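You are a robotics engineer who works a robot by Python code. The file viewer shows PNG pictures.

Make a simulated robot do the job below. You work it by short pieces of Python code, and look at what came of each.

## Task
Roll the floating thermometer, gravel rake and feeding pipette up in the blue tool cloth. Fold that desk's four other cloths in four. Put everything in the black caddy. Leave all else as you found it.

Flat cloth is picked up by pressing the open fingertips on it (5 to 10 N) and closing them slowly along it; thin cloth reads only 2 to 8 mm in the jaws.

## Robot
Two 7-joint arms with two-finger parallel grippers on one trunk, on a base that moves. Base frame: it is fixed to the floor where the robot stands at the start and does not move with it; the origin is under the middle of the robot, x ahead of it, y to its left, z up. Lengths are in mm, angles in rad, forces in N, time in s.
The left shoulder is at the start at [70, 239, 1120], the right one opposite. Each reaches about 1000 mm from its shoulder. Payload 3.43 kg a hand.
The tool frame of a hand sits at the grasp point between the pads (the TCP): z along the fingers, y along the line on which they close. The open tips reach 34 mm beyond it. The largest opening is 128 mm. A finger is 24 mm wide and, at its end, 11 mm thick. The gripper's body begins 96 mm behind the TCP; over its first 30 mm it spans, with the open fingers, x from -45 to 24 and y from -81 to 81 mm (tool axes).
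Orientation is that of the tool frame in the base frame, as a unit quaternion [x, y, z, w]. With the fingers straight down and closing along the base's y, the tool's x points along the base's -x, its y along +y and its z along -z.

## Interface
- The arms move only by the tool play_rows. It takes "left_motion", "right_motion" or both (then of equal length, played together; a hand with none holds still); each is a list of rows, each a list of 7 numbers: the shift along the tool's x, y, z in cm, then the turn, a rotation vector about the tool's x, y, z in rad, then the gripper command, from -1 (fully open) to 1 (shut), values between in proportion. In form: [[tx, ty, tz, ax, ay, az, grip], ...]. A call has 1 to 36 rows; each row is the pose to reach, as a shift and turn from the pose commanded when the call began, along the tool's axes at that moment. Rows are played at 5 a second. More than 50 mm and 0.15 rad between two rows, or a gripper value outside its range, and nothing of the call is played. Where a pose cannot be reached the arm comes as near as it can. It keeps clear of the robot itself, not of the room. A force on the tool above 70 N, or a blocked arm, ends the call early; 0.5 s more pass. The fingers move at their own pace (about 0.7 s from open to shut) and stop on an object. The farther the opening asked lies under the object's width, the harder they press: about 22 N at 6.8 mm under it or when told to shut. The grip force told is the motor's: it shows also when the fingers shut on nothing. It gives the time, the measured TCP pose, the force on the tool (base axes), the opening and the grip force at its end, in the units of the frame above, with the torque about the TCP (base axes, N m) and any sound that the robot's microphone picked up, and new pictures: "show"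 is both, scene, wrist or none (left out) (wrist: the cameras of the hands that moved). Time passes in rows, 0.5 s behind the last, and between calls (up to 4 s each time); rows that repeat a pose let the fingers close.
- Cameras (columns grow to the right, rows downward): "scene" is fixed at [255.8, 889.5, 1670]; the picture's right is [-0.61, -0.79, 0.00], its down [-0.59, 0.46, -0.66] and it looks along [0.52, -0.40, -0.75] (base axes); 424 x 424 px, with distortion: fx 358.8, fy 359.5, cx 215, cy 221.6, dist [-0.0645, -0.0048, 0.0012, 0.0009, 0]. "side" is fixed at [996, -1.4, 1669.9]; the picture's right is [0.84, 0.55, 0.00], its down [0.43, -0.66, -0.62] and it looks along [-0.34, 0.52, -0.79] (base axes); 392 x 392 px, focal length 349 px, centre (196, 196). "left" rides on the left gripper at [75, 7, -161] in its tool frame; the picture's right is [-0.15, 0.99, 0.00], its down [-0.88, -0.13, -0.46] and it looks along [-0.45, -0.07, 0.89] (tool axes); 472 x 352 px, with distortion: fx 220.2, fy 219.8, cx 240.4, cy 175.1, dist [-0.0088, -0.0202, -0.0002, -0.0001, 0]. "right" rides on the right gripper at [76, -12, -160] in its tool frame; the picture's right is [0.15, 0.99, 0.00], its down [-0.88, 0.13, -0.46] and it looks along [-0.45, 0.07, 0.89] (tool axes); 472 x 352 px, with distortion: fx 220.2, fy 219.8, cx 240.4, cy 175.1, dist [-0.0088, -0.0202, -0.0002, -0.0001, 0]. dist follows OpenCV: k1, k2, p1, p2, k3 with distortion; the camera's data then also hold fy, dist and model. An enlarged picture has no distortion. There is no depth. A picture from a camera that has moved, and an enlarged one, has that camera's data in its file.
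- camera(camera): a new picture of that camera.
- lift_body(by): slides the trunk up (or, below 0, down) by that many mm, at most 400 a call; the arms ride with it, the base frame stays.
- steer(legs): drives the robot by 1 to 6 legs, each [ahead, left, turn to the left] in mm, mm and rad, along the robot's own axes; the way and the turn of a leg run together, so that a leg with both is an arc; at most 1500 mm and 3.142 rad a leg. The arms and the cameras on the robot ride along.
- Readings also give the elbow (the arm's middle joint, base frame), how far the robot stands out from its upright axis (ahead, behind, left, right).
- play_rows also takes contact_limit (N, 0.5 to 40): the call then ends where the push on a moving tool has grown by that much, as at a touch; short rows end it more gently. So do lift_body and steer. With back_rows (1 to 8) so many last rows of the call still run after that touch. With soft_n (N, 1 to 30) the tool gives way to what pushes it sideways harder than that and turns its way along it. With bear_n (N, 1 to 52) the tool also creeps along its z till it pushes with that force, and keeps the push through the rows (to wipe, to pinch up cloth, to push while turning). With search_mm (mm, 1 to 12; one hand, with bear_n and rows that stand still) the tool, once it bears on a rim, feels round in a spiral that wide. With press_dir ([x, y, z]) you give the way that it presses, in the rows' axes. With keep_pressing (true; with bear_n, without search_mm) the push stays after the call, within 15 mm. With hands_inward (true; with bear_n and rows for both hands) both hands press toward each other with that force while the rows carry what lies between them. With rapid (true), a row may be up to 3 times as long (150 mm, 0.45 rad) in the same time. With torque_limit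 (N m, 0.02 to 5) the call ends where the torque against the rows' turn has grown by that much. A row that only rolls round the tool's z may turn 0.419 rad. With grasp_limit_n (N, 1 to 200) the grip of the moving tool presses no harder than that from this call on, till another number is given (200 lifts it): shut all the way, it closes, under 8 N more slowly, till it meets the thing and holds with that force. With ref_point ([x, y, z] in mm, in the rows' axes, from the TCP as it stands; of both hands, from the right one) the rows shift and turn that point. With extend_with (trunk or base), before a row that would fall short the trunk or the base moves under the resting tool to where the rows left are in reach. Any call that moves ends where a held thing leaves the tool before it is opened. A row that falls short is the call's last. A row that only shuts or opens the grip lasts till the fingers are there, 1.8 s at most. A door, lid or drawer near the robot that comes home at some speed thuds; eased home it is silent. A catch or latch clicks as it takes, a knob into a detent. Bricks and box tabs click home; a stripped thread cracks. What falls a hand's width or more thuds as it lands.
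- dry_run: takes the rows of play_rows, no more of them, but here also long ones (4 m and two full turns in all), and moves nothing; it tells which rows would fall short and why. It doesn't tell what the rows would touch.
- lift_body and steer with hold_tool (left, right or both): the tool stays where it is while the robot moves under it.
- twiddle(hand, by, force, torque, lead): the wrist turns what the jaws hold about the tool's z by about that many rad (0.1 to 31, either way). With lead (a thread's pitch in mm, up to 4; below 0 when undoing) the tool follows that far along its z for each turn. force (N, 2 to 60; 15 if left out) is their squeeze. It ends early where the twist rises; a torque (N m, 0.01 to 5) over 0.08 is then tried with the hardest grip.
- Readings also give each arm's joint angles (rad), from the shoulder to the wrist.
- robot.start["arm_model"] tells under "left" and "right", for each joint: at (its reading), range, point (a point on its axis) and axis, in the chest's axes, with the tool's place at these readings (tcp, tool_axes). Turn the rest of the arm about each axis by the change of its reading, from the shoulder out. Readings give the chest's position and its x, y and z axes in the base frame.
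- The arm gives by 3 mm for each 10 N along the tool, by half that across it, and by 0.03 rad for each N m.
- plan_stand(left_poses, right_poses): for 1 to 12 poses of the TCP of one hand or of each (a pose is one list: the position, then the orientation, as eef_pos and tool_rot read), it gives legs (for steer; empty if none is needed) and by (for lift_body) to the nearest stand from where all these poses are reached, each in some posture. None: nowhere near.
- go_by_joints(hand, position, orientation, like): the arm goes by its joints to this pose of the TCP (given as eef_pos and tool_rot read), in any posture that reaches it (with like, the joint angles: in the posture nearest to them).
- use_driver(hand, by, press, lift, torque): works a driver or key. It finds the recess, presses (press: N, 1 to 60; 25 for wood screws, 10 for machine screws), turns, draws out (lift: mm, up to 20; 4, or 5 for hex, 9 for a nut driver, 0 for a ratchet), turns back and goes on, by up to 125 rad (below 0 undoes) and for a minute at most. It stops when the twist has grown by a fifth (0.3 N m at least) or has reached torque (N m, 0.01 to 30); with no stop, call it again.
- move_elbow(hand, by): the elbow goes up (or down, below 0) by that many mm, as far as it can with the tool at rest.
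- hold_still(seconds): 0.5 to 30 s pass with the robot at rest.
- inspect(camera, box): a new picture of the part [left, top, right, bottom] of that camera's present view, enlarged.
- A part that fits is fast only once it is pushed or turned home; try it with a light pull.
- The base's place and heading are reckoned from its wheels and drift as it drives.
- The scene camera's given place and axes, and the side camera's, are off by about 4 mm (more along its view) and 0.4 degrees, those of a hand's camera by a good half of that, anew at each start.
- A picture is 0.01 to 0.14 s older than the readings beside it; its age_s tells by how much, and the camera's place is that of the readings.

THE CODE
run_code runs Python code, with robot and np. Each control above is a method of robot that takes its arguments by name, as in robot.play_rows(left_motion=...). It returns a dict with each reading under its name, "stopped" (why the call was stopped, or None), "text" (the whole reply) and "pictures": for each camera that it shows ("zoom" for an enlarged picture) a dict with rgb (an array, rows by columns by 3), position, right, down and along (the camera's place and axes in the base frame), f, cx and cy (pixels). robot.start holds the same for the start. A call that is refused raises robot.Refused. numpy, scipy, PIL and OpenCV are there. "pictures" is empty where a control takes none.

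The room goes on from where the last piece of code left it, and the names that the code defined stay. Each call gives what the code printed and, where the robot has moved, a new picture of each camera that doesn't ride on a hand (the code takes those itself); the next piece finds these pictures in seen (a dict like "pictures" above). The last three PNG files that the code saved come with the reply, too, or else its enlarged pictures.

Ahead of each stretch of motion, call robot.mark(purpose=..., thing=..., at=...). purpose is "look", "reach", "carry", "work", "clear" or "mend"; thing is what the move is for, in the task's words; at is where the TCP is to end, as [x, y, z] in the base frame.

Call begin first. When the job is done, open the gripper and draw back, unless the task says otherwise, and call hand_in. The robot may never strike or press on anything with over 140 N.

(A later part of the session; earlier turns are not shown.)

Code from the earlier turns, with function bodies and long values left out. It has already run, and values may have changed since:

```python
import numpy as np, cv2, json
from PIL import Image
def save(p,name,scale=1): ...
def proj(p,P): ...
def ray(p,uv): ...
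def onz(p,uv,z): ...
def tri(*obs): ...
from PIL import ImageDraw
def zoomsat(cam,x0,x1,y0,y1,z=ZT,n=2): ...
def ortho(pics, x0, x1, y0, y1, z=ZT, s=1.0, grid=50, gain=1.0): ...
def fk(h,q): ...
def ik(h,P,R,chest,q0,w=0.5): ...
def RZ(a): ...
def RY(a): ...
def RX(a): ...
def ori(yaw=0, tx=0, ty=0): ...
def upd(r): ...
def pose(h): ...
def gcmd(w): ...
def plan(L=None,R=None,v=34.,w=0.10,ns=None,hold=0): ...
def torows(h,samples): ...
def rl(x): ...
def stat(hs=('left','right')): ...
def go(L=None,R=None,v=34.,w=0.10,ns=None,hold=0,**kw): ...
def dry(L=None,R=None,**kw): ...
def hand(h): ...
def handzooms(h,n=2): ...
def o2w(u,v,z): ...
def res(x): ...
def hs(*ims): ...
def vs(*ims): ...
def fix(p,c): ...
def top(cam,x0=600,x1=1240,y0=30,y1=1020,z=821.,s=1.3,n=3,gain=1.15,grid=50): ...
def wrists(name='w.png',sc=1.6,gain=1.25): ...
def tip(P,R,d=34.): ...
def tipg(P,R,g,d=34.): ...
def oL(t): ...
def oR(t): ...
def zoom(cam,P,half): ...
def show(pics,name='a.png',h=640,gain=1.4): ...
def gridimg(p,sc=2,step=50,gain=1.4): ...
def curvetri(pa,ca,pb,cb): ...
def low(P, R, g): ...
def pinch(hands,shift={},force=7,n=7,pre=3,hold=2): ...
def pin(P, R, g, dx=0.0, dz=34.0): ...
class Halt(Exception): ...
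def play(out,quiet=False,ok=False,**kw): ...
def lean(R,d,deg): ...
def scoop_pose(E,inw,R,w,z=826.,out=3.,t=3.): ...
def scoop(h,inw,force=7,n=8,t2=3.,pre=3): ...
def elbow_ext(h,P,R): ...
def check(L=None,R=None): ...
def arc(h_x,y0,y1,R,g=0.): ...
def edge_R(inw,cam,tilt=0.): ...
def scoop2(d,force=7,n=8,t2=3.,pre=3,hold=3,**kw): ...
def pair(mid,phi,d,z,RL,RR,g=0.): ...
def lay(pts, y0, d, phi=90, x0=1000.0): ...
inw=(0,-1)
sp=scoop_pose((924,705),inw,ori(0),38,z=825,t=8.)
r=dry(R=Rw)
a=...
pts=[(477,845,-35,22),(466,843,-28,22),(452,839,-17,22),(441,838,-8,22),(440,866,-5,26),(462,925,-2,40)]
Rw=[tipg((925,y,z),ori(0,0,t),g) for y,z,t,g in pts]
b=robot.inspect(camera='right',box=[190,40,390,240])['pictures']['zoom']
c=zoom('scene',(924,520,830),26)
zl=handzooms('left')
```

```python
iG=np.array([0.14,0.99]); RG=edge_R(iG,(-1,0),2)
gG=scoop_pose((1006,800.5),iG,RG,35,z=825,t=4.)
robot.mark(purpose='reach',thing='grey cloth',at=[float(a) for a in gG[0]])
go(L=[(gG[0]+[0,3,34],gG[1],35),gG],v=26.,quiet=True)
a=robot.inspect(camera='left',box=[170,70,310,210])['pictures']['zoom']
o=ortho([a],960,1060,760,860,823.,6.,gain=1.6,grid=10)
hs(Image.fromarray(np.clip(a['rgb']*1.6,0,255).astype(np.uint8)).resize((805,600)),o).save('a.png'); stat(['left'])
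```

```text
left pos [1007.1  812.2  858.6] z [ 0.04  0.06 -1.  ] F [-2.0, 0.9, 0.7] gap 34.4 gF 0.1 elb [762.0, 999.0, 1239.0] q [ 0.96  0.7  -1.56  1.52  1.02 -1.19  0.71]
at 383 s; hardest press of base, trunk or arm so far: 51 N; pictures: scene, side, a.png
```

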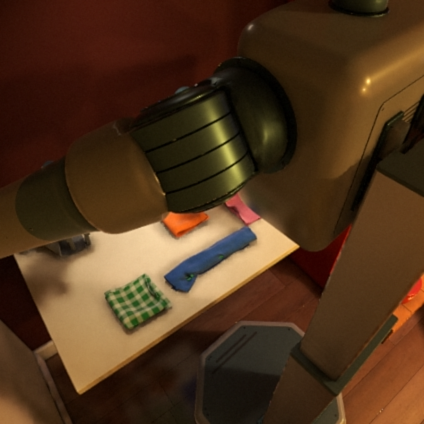

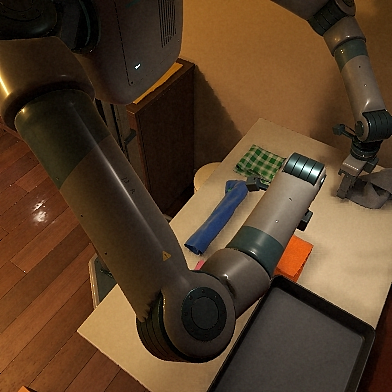

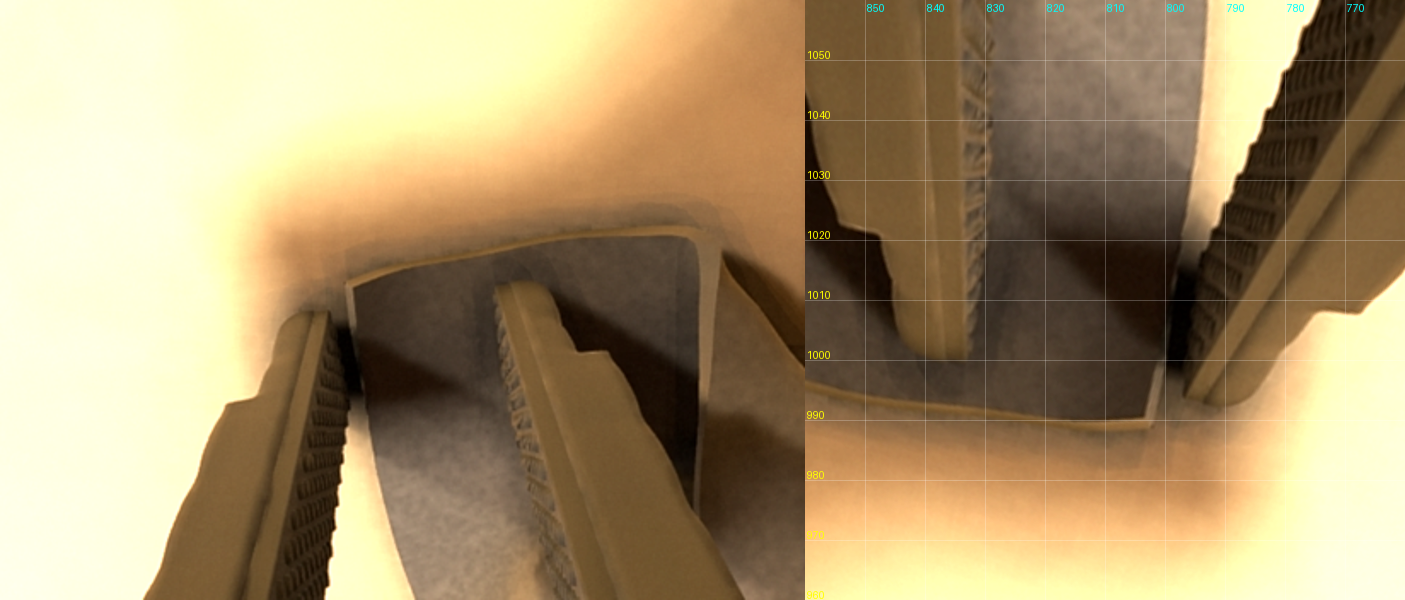

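```python
scoop('left',iG)
a=robot.inspect(camera='left',box=[170,70,310,210])['pictures']['zoom']; show([a],'a.png',h=500,gain=1.6)
Lw=[tipg((1020,838,880),ori(-14),0.),tipg((1035,830,990),lean(ori(-42),(-0.74,0.67,0),10),0.),tipg((1020,800,1110),lean(ori(-72),(-0.3,0.95,0),22),0.),tipg((1000,780,1205),ori(-90,0,30),0.)]
check(Lw); dry(Lw)
```

```text
left pos [1009.8  824.2  856.6] z [ 0.05  0.11 -0.99] F [-2.0, -0.8, 6.5] gap 4.7 gF 22.2 elb [763.0, 998.0, 1239.0] q [ 0.96  0.7  -1.57  1.5   0.98 -1.21  0.72]
left [1020.  838.  914.] 606 [ 770. 1019. 1289.]
left [1031.  834. 1023.] 550 [ 745. 1063. 1349.]
left [1016.  812. 1142.] 525 [ 716. 1091. 1404.]
left [1000.  797. 1234.] 536 [ 713. 1094. 1439.]
dry 18 every row is in reach
at 386 s; hardest press of base, trunk or arm so far: 51 N; pictures: scene, side, a.png
```

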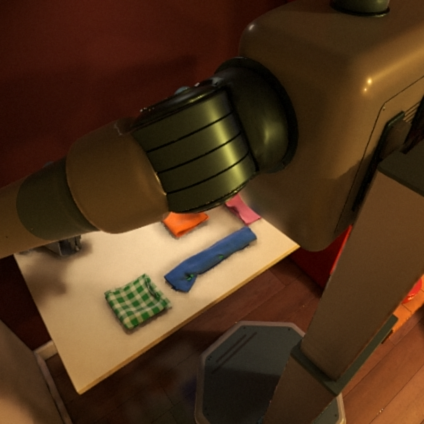

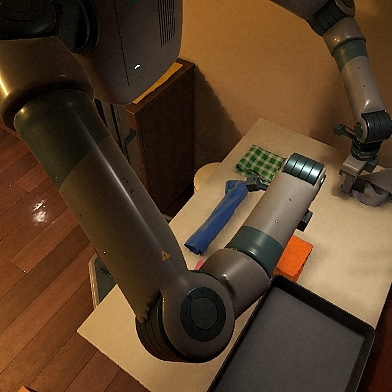

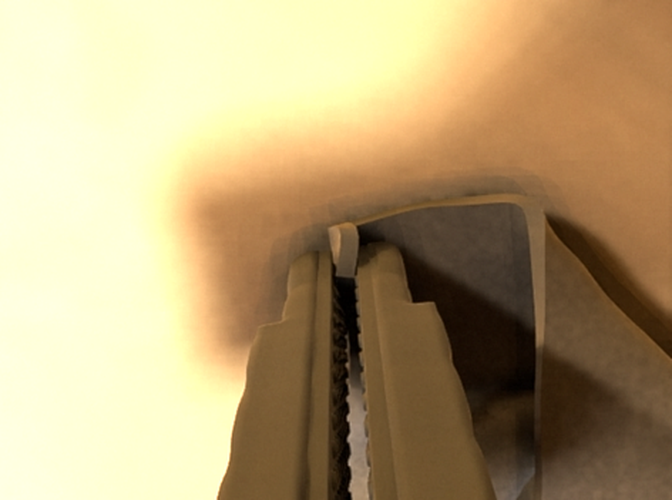

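```python
Lw=[tipg((1020,834,880),ori(-14),0.),tipg((1045,812,990),lean(ori(-42),(-0.74,0.67,0),10),0.),tipg((1050,775,1110),lean(ori(-72),(-0.3,0.95,0),22),0.),tipg((1040,745,1210),ori(-90,0,30),0.)]
Rw=[tipg((940,465,940),ori(12,0,-8),44),tipg((975,470,965),ori(40,0,-24),50),tipg((1010,480,990),ori(68,0,-42),56),tipg((1035,490,1005),ori(90,0,-56),60)]
check(Lw,Rw); r=dry(Lw,Rw)
if 'every row' in r['text']:
    robot.mark(purpose='work',thing='grey cloth',at=[float(a) for a in Lw[-1][0]])
    go(Lw,Rw,v=28.,w=0.11)
    wrists()
```

```text
left [1020.  834.  914.] 605 [ 772. 1018. 1288.]
left [1041.  816. 1023.] 555 [ 759. 1051. 1346.]
left [1046.  787. 1142.] 546 [ 748. 1070. 1401.]
left [1040.  762. 1239.] 562 [ 757. 1065. 1441.]
right [940. 460. 974.] 495 [ 891.   94. 1236.]
right [975. 456. 996.] 502 [ 878.   40. 1262.]
right [1010.  457. 1015.] 532 [ 860.    7. 1270.]
right [1035.  462. 1024.] 568 [ 851.    2. 1261.]
dry 20 every row is in reach
left pos [1039.1  762.5 1236.8] z [ 0.   -0.5  -0.87] F [0.4, 0.1, -1.6] gap 4.0 gF 21.8 elb [755.0, 1065.0, 1389.0] q [ 1.36  0.91 -1.25  1.71  1.86 -1.4  -0.88]
right pos [1035.1  463.1 1024. ] z [ 0.    0.83 -0.56] F [-1.5, -0.5, 0.4] gap 59.5 gF 0.1 elb [832.0, 4.0, 1235.0] q [ 0.9   0.74 -1.34  1.68  1.85 -0.66 -1.02]
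at 392 s; hardest press of base, trunk or arm so far: 51 N; pictures: scene, side, w.png
```

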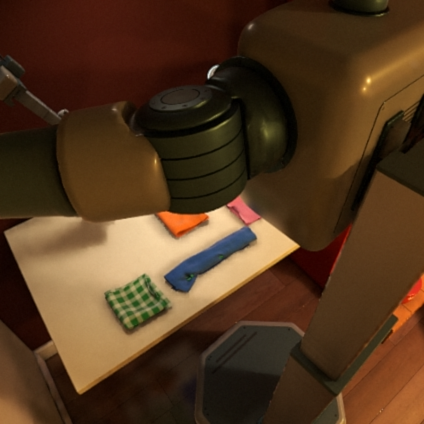

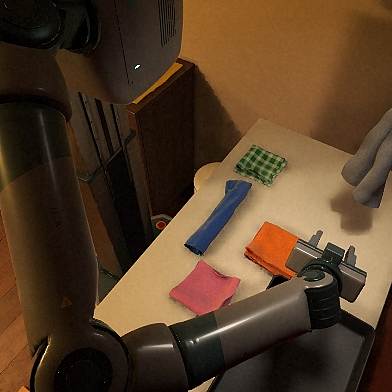

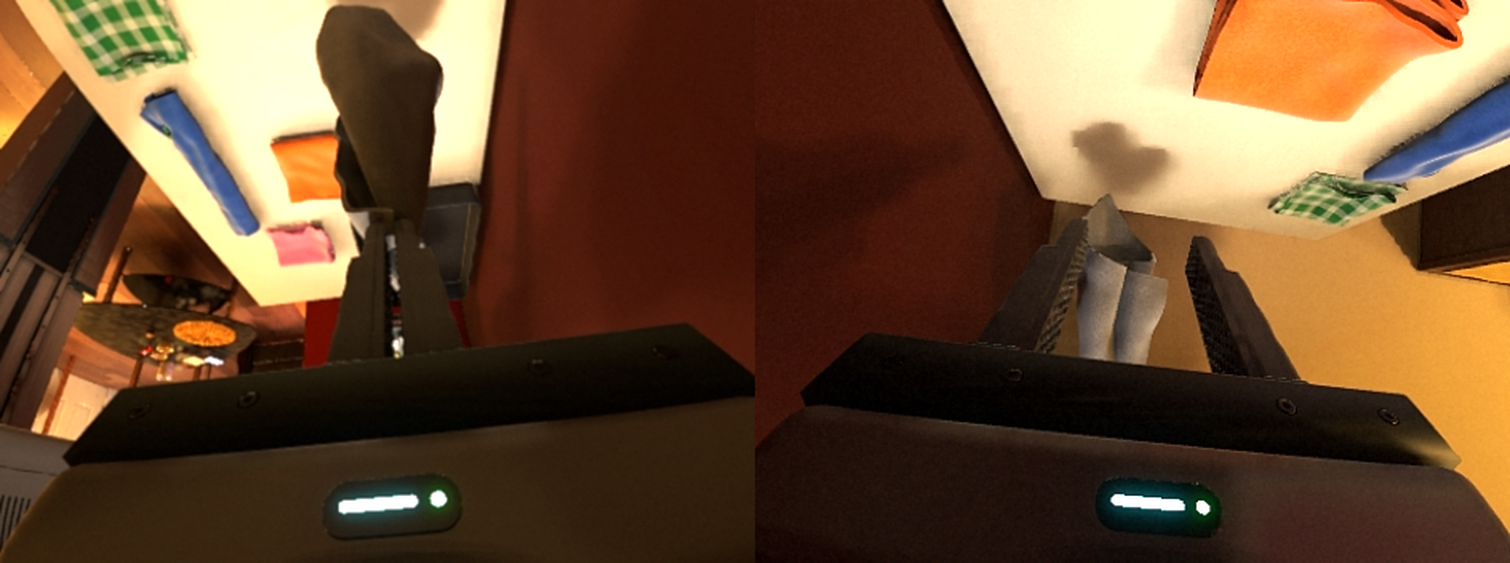

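```python
robot.hold_still(seconds=0.5) if False else None
a=robot.inspect(camera='right',box=[175,110,295,230])['pictures']['zoom']
b=fix(robot.inspect(camera='side',box=[282,100,392,220])['pictures']['zoom'],'side')
c=robot.inspect(camera='left',box=[160,0,330,170])['pictures']['zoom']
def gam(p,g=0.6,k=1.15): 
    q=dict(p); q['rgb']=np.clip(255*k*(p['rgb']/255.)**g,0,255); return q
show([gam(a),gam(b)],'a.png',h=750,gain=1.)
show([gam(c,0.5,1.4)],'b.png',h=700,gain=1.)
```

```text
at 397 s; hardest press of base, trunk or arm so far: 51 N; pictures: a.png, b.png
```

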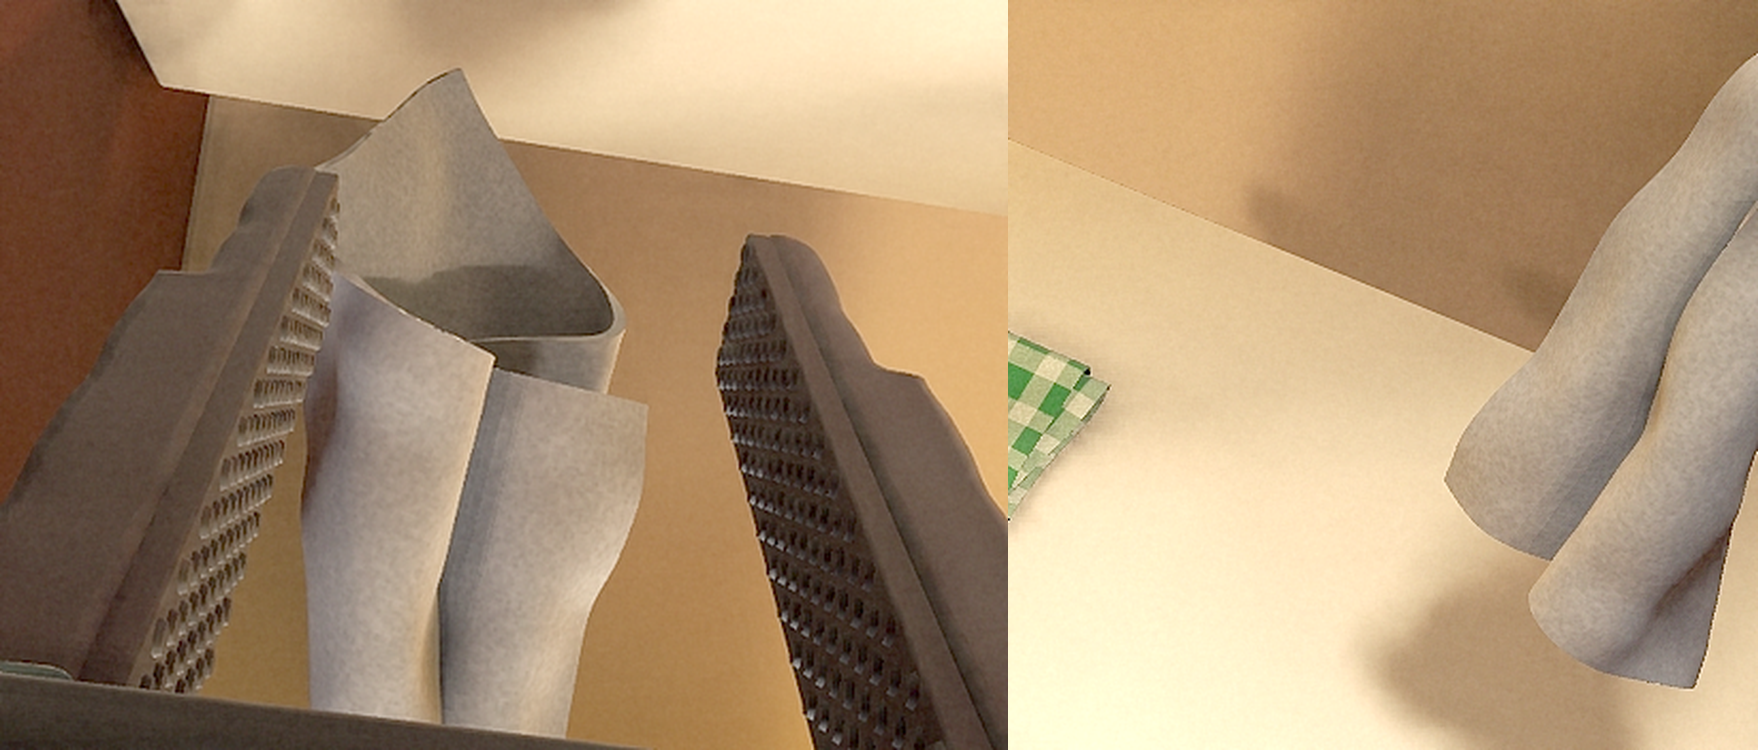

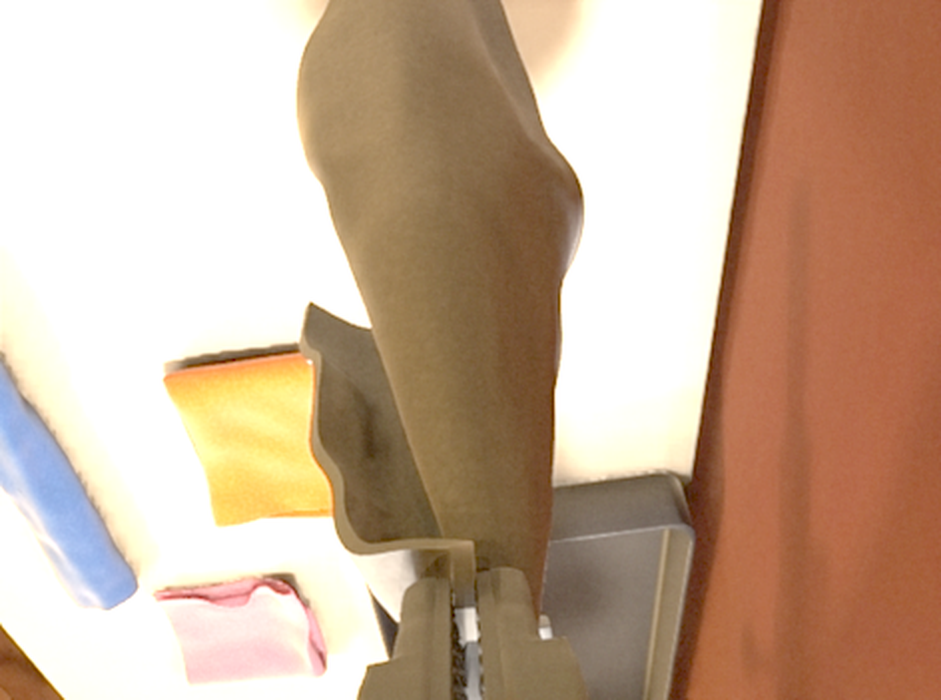

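```python
ka=a['rgb'].shape[0]/750; kb=b['rgb'].shape[0]/750; kc=c['rgb'].shape[0]/700
print('K1',tri((a,(648*ka,405*ka)),(b,((1445-1008)*kb,482*kb))),tri((a,(648*ka,405*ka)),(c,(312*kc,305*kc))))
print('K2',tri((a,(494*ka,357*ka)),(b,((1530-1008)*kb,598*kb))))
def epi(p,uv,q,im,sc,rng,col,ox=0):
    d=ray(p,uv); D=ImageDraw.Draw(im)
    for t in rng:
        X=p['position']+d*t; u,v=proj(q,X)[0]*sc; D.ellipse([u-2+ox,v-2,u+2+ox,v+2],fill=col); D.text((u+4+ox,v),'%d'%X[1],fill=col)
im=Image.fromarray(gam(b)['rgb'].astype(np.uint8)).resize((900,900),Image.LANCZOS); sc=900/b['rgb'].shape[0]
for uv,col in (((648,405),'red'),((494,357),'blue'),((458,70),'green'),((345,280),'black')):
    epi(a,np.array(uv)*ka,b,im,sc,np.arange(360,560,15),col)
im.save('a.png')
```

```text
K1 (array([987.608, 695.213, 993.01 ]), [1.8, 1.8]) (array([986.067, 700.586, 991.671]), [1.1, 1.1])
K2 (array([1036.169,  656.952,  990.871]), [1.2, 1.2])
at 397 s; hardest press of base, trunk or arm so far: 51 N; pictures: a.png
```

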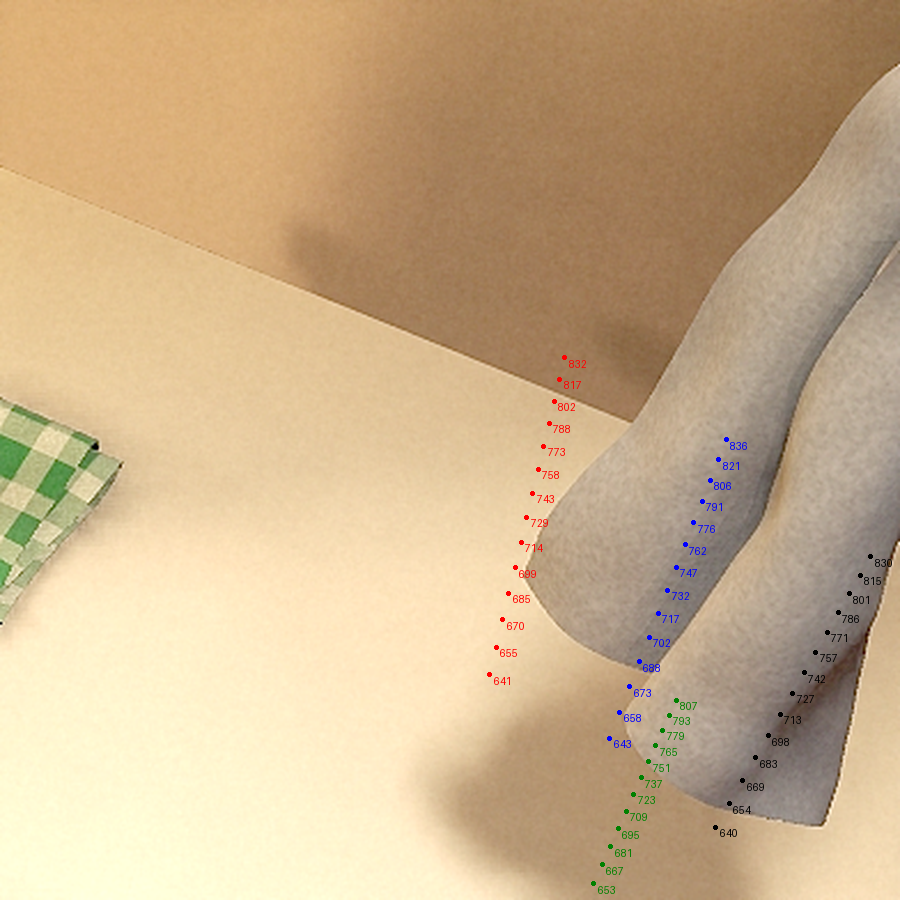

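```python
a2=robot.inspect(camera='right',box=[205,145,265,190])['pictures']['zoom']
b2=fix(robot.inspect(camera='side',box=[345,165,392,215])['pictures']['zoom'],'side')
show([gam(a2,0.8,1.3),gam(b2,0.8,1.4)],'a.png',h=750,gain=1.)
d2=zoom('scene',(1040,730,1190),40); show([gam(d2,0.6,1.3)],'b.png',h=600,gain=1.)
```

```text
at 399 s; hardest press of base, trunk or arm so far: 51 N; pictures: a.png, b.png
```

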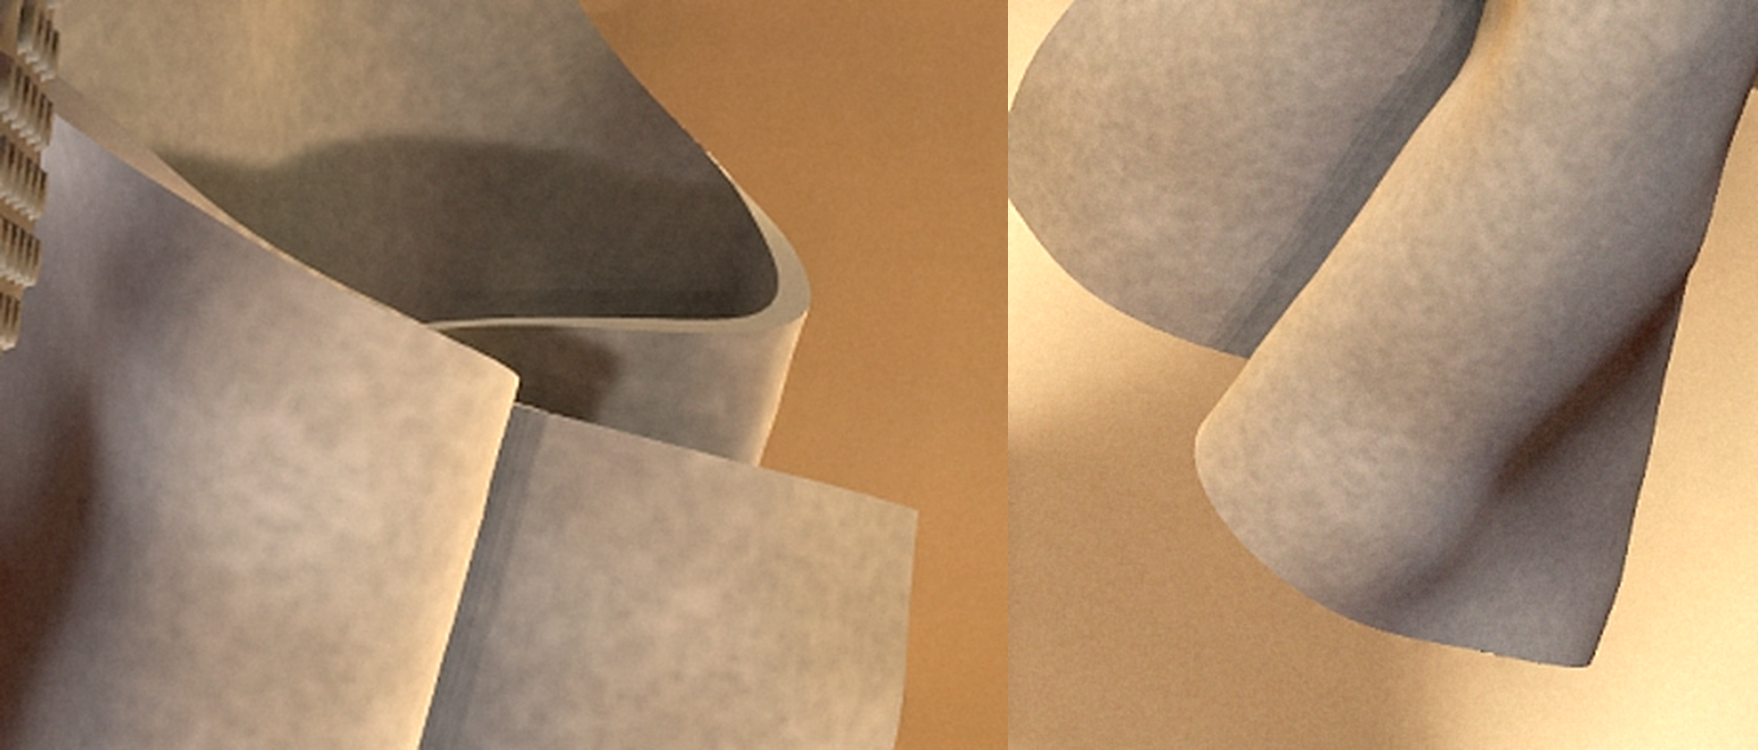

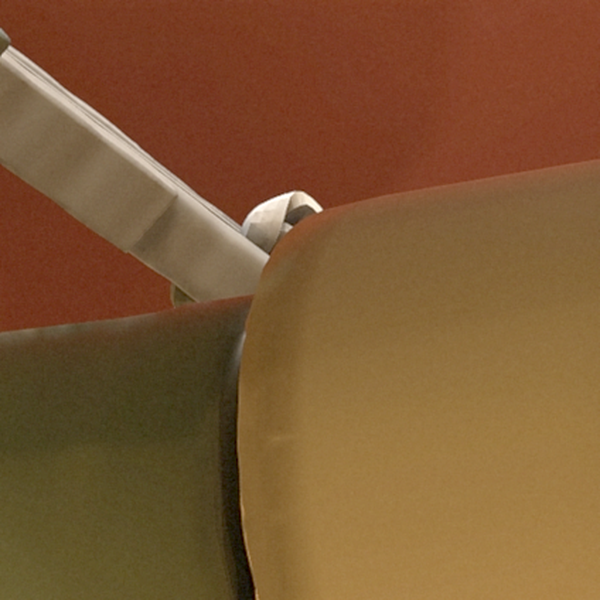

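```python
Lw=[tipg((1022,752,1210),RZ(-45)@ori(-90,0,27),0.),tipg((1005,760,1210),RZ(-88)@ori(-90,0,22),0.)]
Rw=[tipg((990,520,1003),ori(90,0,-62),60),tipg((945,590,1000),ori(90,0,-66),60)]
check(Lw,Rw); r=dry(Lw,Rw)
if 'every row' in r['text']:
    robot.mark(purpose='reach',thing='grey cloth',at=[float(a) for a in Rw[-1][0]])
    go(Lw,Rw,v=28.,w=0.10)
    wrists()
```

```text
left [1033.  763. 1240.] 619 [ 818. 1011. 1445.]
left [1018.  760. 1242.] 607 [ 845.  978. 1451.]
right [ 990.  490. 1019.] 544 [ 835.    1. 1237.]
right [ 945.  559. 1014.] 528 [ 835.   37. 1200.]
dry 16 every row is in reach
left pos [1018.2  760.3 1241.3] z [-0.38 -0.01 -0.93] F [1.4, 0.2, -1.9] gap 4.0 gF 22.4 elb [842.0, 980.0, 1462.0] q [ 1.64  0.63 -1.62  1.52  1.92 -1.82 -2.28]
right pos [ 945.2  558.5 1014.5] z [-0.    0.91 -0.4 ] F [-2.3, -0.7, 0.5] gap 59.5 gF 0.0 elb [821.0, 35.0, 1189.0] q [ 0.8   0.65 -1.43  1.83  1.7  -0.38 -0.9 ]
at 404 s; hardest press of base, trunk or arm so far: 51 N; pictures: scene, side, w.png
```

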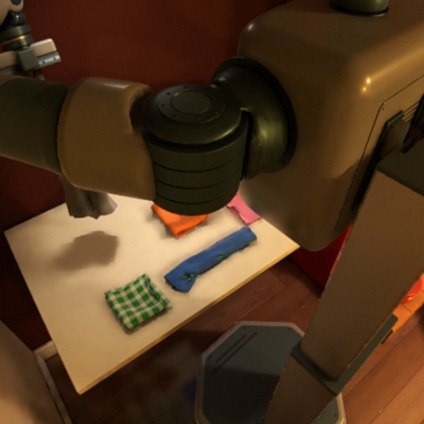

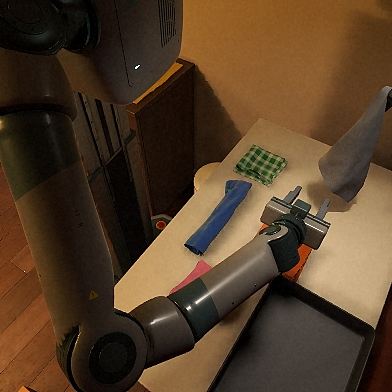

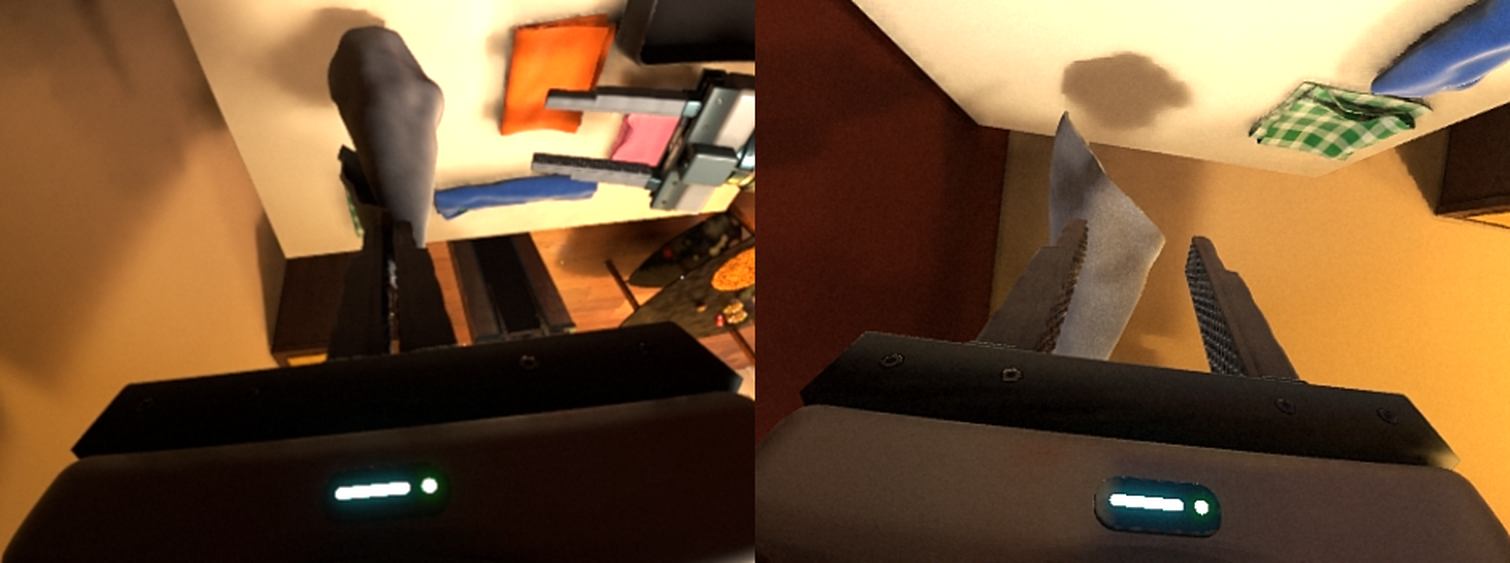

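```python
a=robot.inspect(camera='right',box=[165,60,305,230])['pictures']['zoom']
b=fix(robot.inspect(camera='side',box=[292,110,392,210])['pictures']['zoom'],'side')
c=robot.inspect(camera='left',box=[170,0,330,170])['pictures']['zoom']
d=fix(robot.inspect(camera='scene',box=[50,160,130,230])['pictures']['zoom'],'scene')
show([gam(a,0.7,1.2),gam(b,0.7,1.3)],'a.png',h=750,gain=1.)
show([gam(c,0.5,1.3),gam(d,0.55,1.3)],'b.png',h=700,gain=1.)
print(a['rgb'].shape,b['rgb'].shape,c['rgb'].shape,d['rgb'].shape)
```

```text
(351, 472, 3) (392, 392, 3) (351, 472, 3) (424, 424, 3)
at 406 s; hardest press of base, trunk or arm so far: 51 N; pictures: a.png, b.png
```

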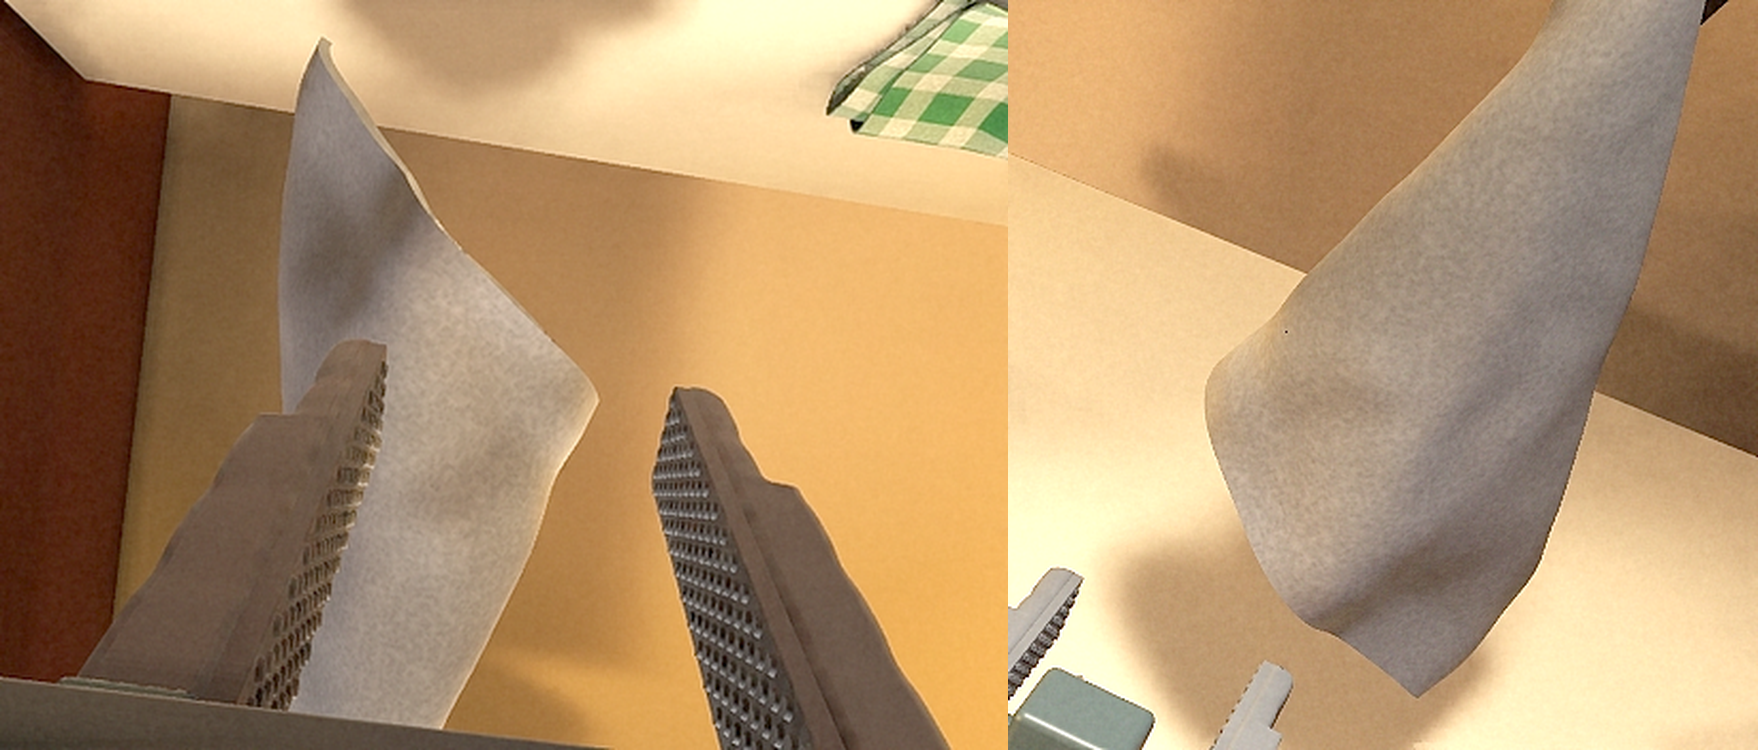

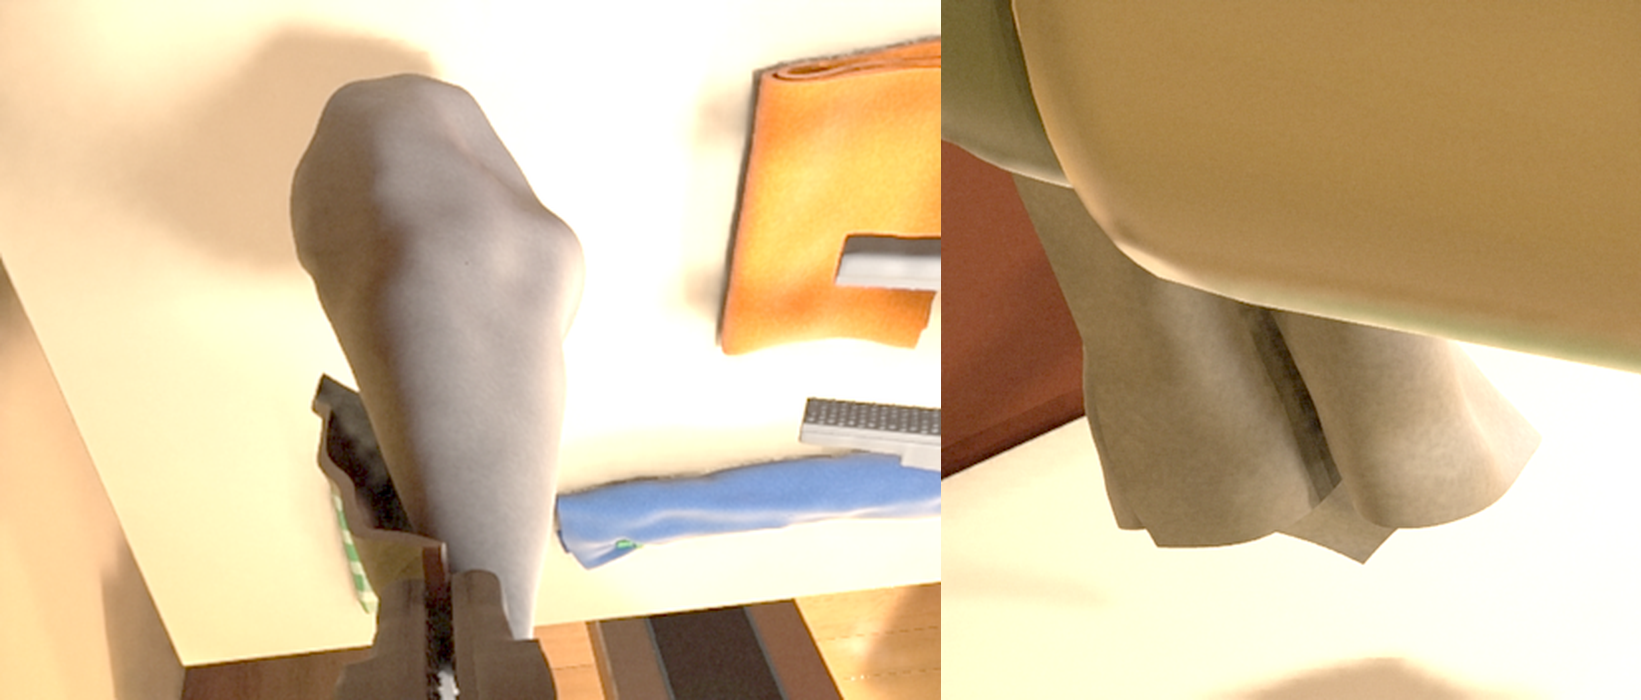

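```python
kc=c['rgb'].shape[0]/700; kd=d['rgb'].shape[0]/700
Hn,e=tri((c,(323*kc,375*kc)),(d,((1157-941)*kd,546*kd))); print(Hn,e)
print(tri((c,(323*kc,375*kc)),(d,((1120-941)*kd,527*kd))))
print('B',tri((a,(322*351/750,38*351/750)),(b,((1421-1008)*392/750,696*392/750)),(d,((1363-941)*kd,562*kd))))
p,R=pose('left'); tp=p+34*R[:,2]; print(tp, Hn-tp, RZ(188)@(Hn-tp))
print(np.round(onz(c,(358*kc,392*kc),Hn[2]-3)),np.round(onz(c,(323*kc,375*kc),Hn[2])))
```

```text
[957.782 805.459 988.722] [1.0, 1.0]
(array([962.504, 808.306, 996.945]), [5.0, 5.0])
B (array([1029.47 ,  737.125,  870.036]), [2.7, 2.8, 0.3])
[1005.388  759.904 1209.809] [ -47.607   45.555 -221.087] [  53.483  -38.487 -221.087]
[946. 791. 986.] [958. 804. 989.]
at 406 s; hardest press of base, trunk or arm so far: 51 N; pictures: none, as the robot has not moved
```

```python
Lw=[tipg((998,772,1210),RZ(-25)@ori(-90,0,22),0.),tipg((986,783,1210),RZ(38)@ori(-90,0,22),0.),tipg((975,790,1210),RZ(100)@ori(-90,0,22),0.)]
RH=RZ(-25)@ori(90,0,-72)
Rw=[tipg((948,595,1002),RZ(-8)@ori(90,0,-68),56),tipg((958,610,1008),RZ(-17)@ori(90,0,-70),52),tipg((985,660,1018),RH,50)]
check(Lw,Rw); r=dry(Lw,Rw,w=0.125)
if 'every row' in r['text']:
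    robot.mark(purpose='mend',thing='grey cloth',at=[float(a) for a in Rw[-1][0]])
    go(Lw,Rw,v=28.,w=0.125)
    wrists()
```

```text
left [1003.  784. 1242.] 558 [ 765. 1060. 1449.]
left [ 978.  793. 1242.] 446 [ 690. 1107. 1448.]
left [ 962.  788. 1242.] 378 [ 736. 1080. 1452.]
right [ 944.  564. 1015.] 509 [ 821.   33. 1186.]
right [ 949.  579. 1020.] 495 [ 814.   44. 1170.]
right [ 971.  631. 1029.] 507 [ 828.   96. 1151.]
dry 31 left hand would fall short: row 28, 29, 30, 31 (row 28: joint 6, 7 at its end (1 is at the shoulder); short by 2.0 mm and 2.112 rad; another posture of the arm reaches the last pose; with extend_with the robot looks for a place from which the rows are in reach)
at 406 s; hardest press of base, trunk or arm so far: 51 N; pictures: scene, side
```

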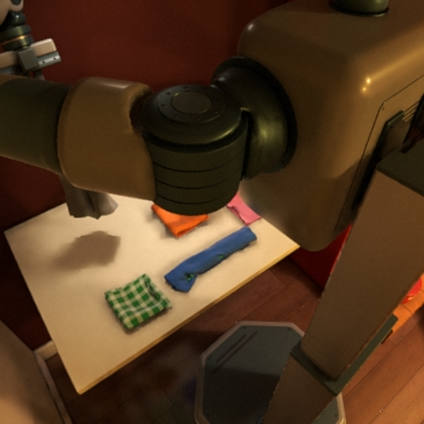

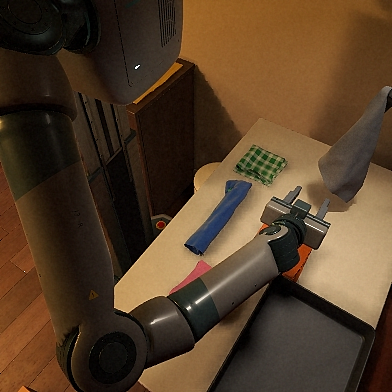

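```python
Lw=[tipg((1012,750,1202),RZ(-30)@ori(-90,0,22),0.),tipg((1020,744,1195),RZ(28)@ori(-90,0,22),0.),tipg((1025,750,1190),RZ(87)@ori(-90,0,22),0.)]
RH=RZ(-32)@ori(90,0,-70)
Rw=[tipg((955,580,998),RZ(-10)@ori(90,0,-67),56),tipg((975,585,998),RZ(-21)@ori(90,0,-69),52),tipg((1015,615,1002),RH,50)]
check(Lw,Rw); r=dry(Lw,Rw,w=0.125)
if 'every row' in r['text']:
    robot.mark(purpose='mend',thing='grey cloth',at=[float(a) for a in Rw[-1][0]])
    go(Lw,Rw,v=28.,w=0.125)
    wrists()
```

```text
left [1018.  761. 1234.] 573 [ 791. 1039. 1446.]
left [1014.  755. 1227.] 484 [ 740. 1078. 1442.]
left [1012.  751. 1222.] 424 [ 770. 1056. 1440.]
right [ 950.  549. 1011.] 506 [ 816.   23. 1190.]
right [ 964.  555. 1010.] 495 [ 806.   30. 1173.]
right [ 998.  588. 1014.] 506 [ 820.   73. 1156.]
dry 29 every row is in reach
left pos [1011.2  751.8 1221.7] z [ 0.38 -0.02 -0.93] F [-2.2, 1.6, 0.2] gap 4.0 gF 22.3 elb [768.0, 1056.0, 1479.0] q [ 1.73  0.87 -1.76  2.18  1.25 -1.31  1.22]
right pos [ 997.3  588.9 1013.8] z [ 0.5   0.8  -0.34] F [-3.9, -1.6, 0.0] gap 50.5 gF 0.0 elb [686.0, 123.0, 1052.0] q [ 0.28  0.38 -0.85  1.9   0.46 -0.56  0.  ]
at 413 s; hardest press of base, trunk or arm so far: 51 N; pictures: scene, side, w.png
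```

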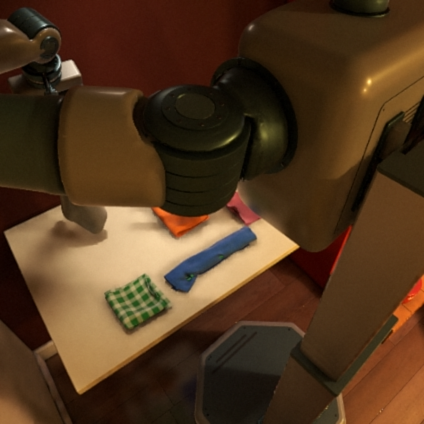

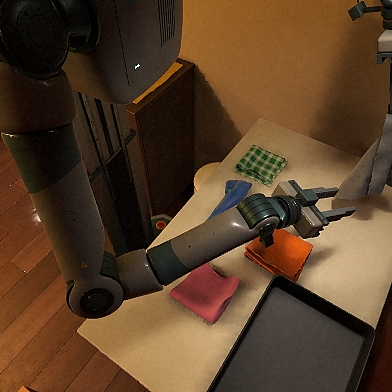

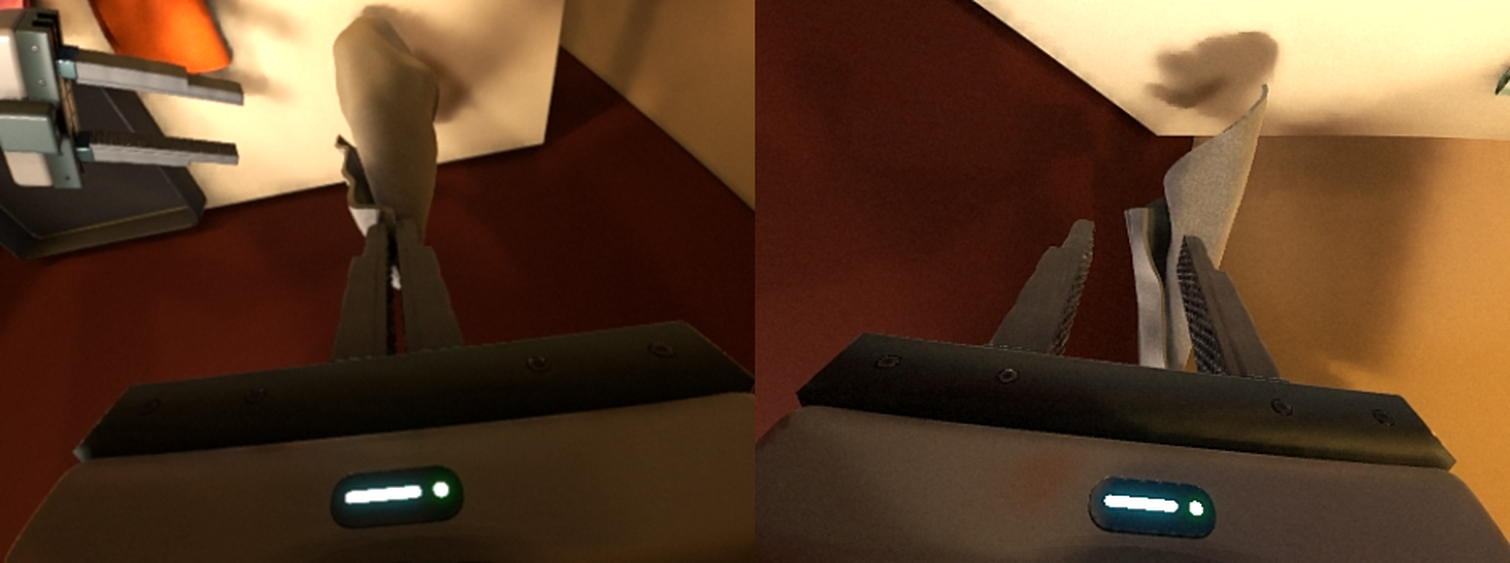

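```python
a=robot.inspect(camera='right',box=[195,100,295,210])['pictures']['zoom']
b=fix(robot.inspect(camera='side',box=[322,150,392,220])['pictures']['zoom'],'side')
c=robot.inspect(camera='left',box=[180,50,290,150])['pictures']['zoom']
show([gam(a,0.7,1.2),gam(c,0.55,1.3)],'a.png',h=700,gain=1.)
show([gam(b,0.6,1.3)],'b.png',h=700,gain=1.)
Hp=np.array([1068,700,969.])
for p_ in (a,c,b): print(proj(p_,Hp)*700/p_['rgb'].shape[0])
```

```text
[[430.216 178.444]]
[[319.885 277.594]]
[[476.691 449.793]]
at 414 s; hardest press of base, trunk or arm so far: 51 N; pictures: a.png, b.png
```

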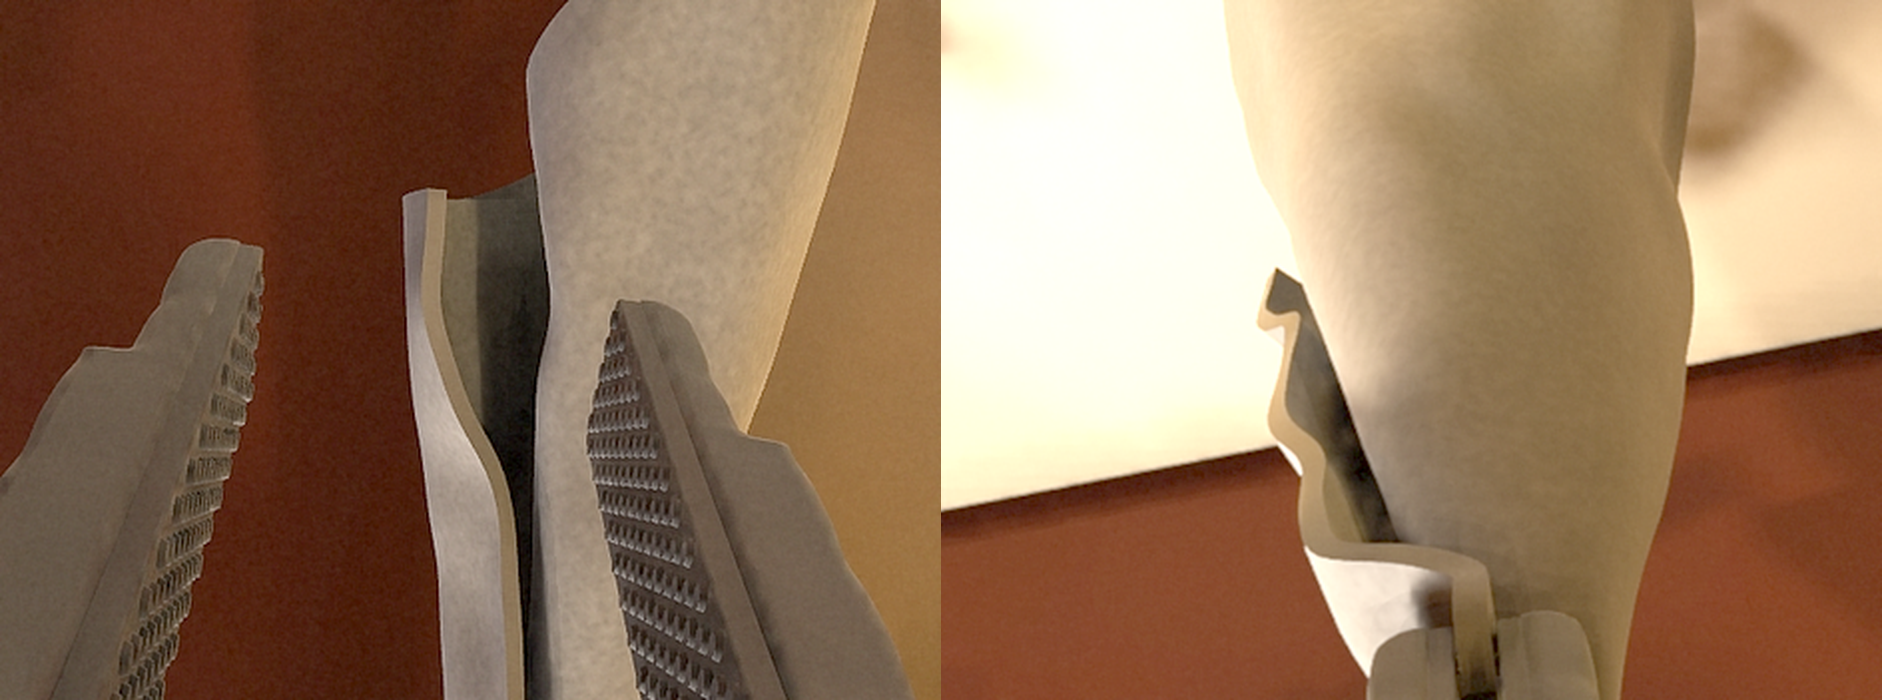

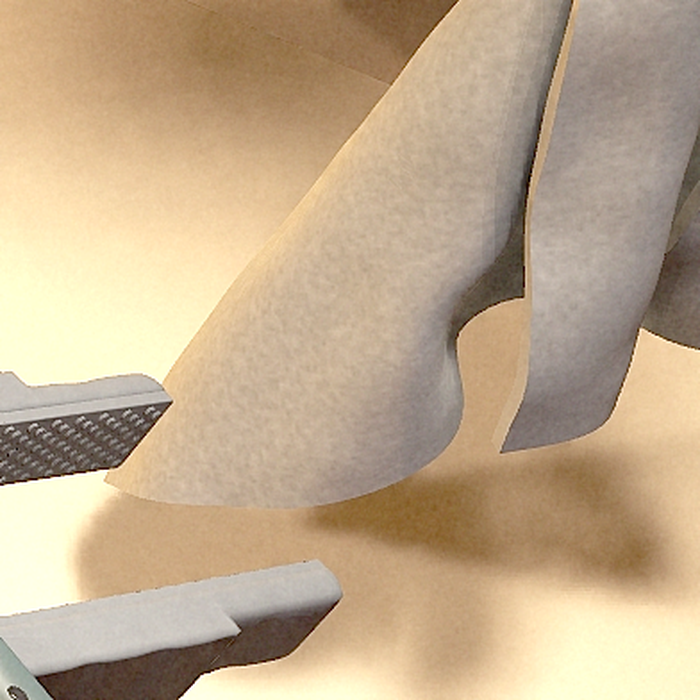

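```python
ka=a['rgb'].shape[0]/700; kb=b['rgb'].shape[0]/700; kc=c['rgb'].shape[0]/700
H1,e=tri((a,(437*ka,190*ka)),(c,((1276-941)*kc,270*kc))); print(H1,e)
H2,e=tri((a,(437*ka,190*ka)),(b,(497*kb,450*kb))); print(H2,e)
M,e=tri((a,(432*ka,305*ka)),(c,((1263-941)*kc,325*kc))); print('edge above',M,e)
print('hem',np.round(onz(b,(608*kb,425*kb),H2[2]-4),1))
p,R=pose('right'); print('tool coords',R.T@(H1-p),R.T@(H2-p),R.T@(M-p))
```

```text
[1067.228  704.107  970.484] [1.0, 1.0]
[1070.584  703.91   969.91 ] [2.3, 2.3]
edge above [1065.373  702.237  996.289] [0.8, 0.8]
hem [1094.2  729.6  965.9]
tool coords [ -5.051   1.892 141.456] [ -5.056  -1.056 143.17 ] [-28.448   2.44  130.271]
at 414 s; hardest press of base, trunk or arm so far: 51 N; pictures: none, as the robot has not moved
```

```python
RH=RZ(-34)@ori(90,0,-80); f=RH[:,2]; side=np.array([0.83,-0.56,0])
T=np.array([1067,703,988.])+24*f+3*side
Rw=[tipg(T-45*f,RH,24),tipg(T,RH,24)]
r=dry(R=Rw)
if 'every row' in r['text']:
    robot.mark(purpose='reach',thing='grey cloth',at=[float(x) for x in Rw[-1][0]])
    go(R=Rw,v=20.,ns=[4,3])
    a=robot.inspect(camera='right',box=[190,90,300,200])['pictures']['zoom']
    b=fix(robot.inspect(camera='side',box=[332,155,392,215])['pictures']['zoom'],'side')
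    show([gam(a,0.7,1.2),gam(b,0.6,1.3)],'a.png',h=700,gain=1.)
```

```text
dry 5 every row is in reach
right pos [1064.   694.2  990.3] z [ 0.55  0.81 -0.18] F [-3.9, -1.0, 0.2] gap 23.6 gF 0.1 elb [727.0, 230.0, 1051.0] q [ 0.4   0.13 -0.92  1.46  0.45 -0.21 -0.07]
at 417 s; hardest press of base, trunk or arm so far: 51 N; pictures: scene, side, a.png
```

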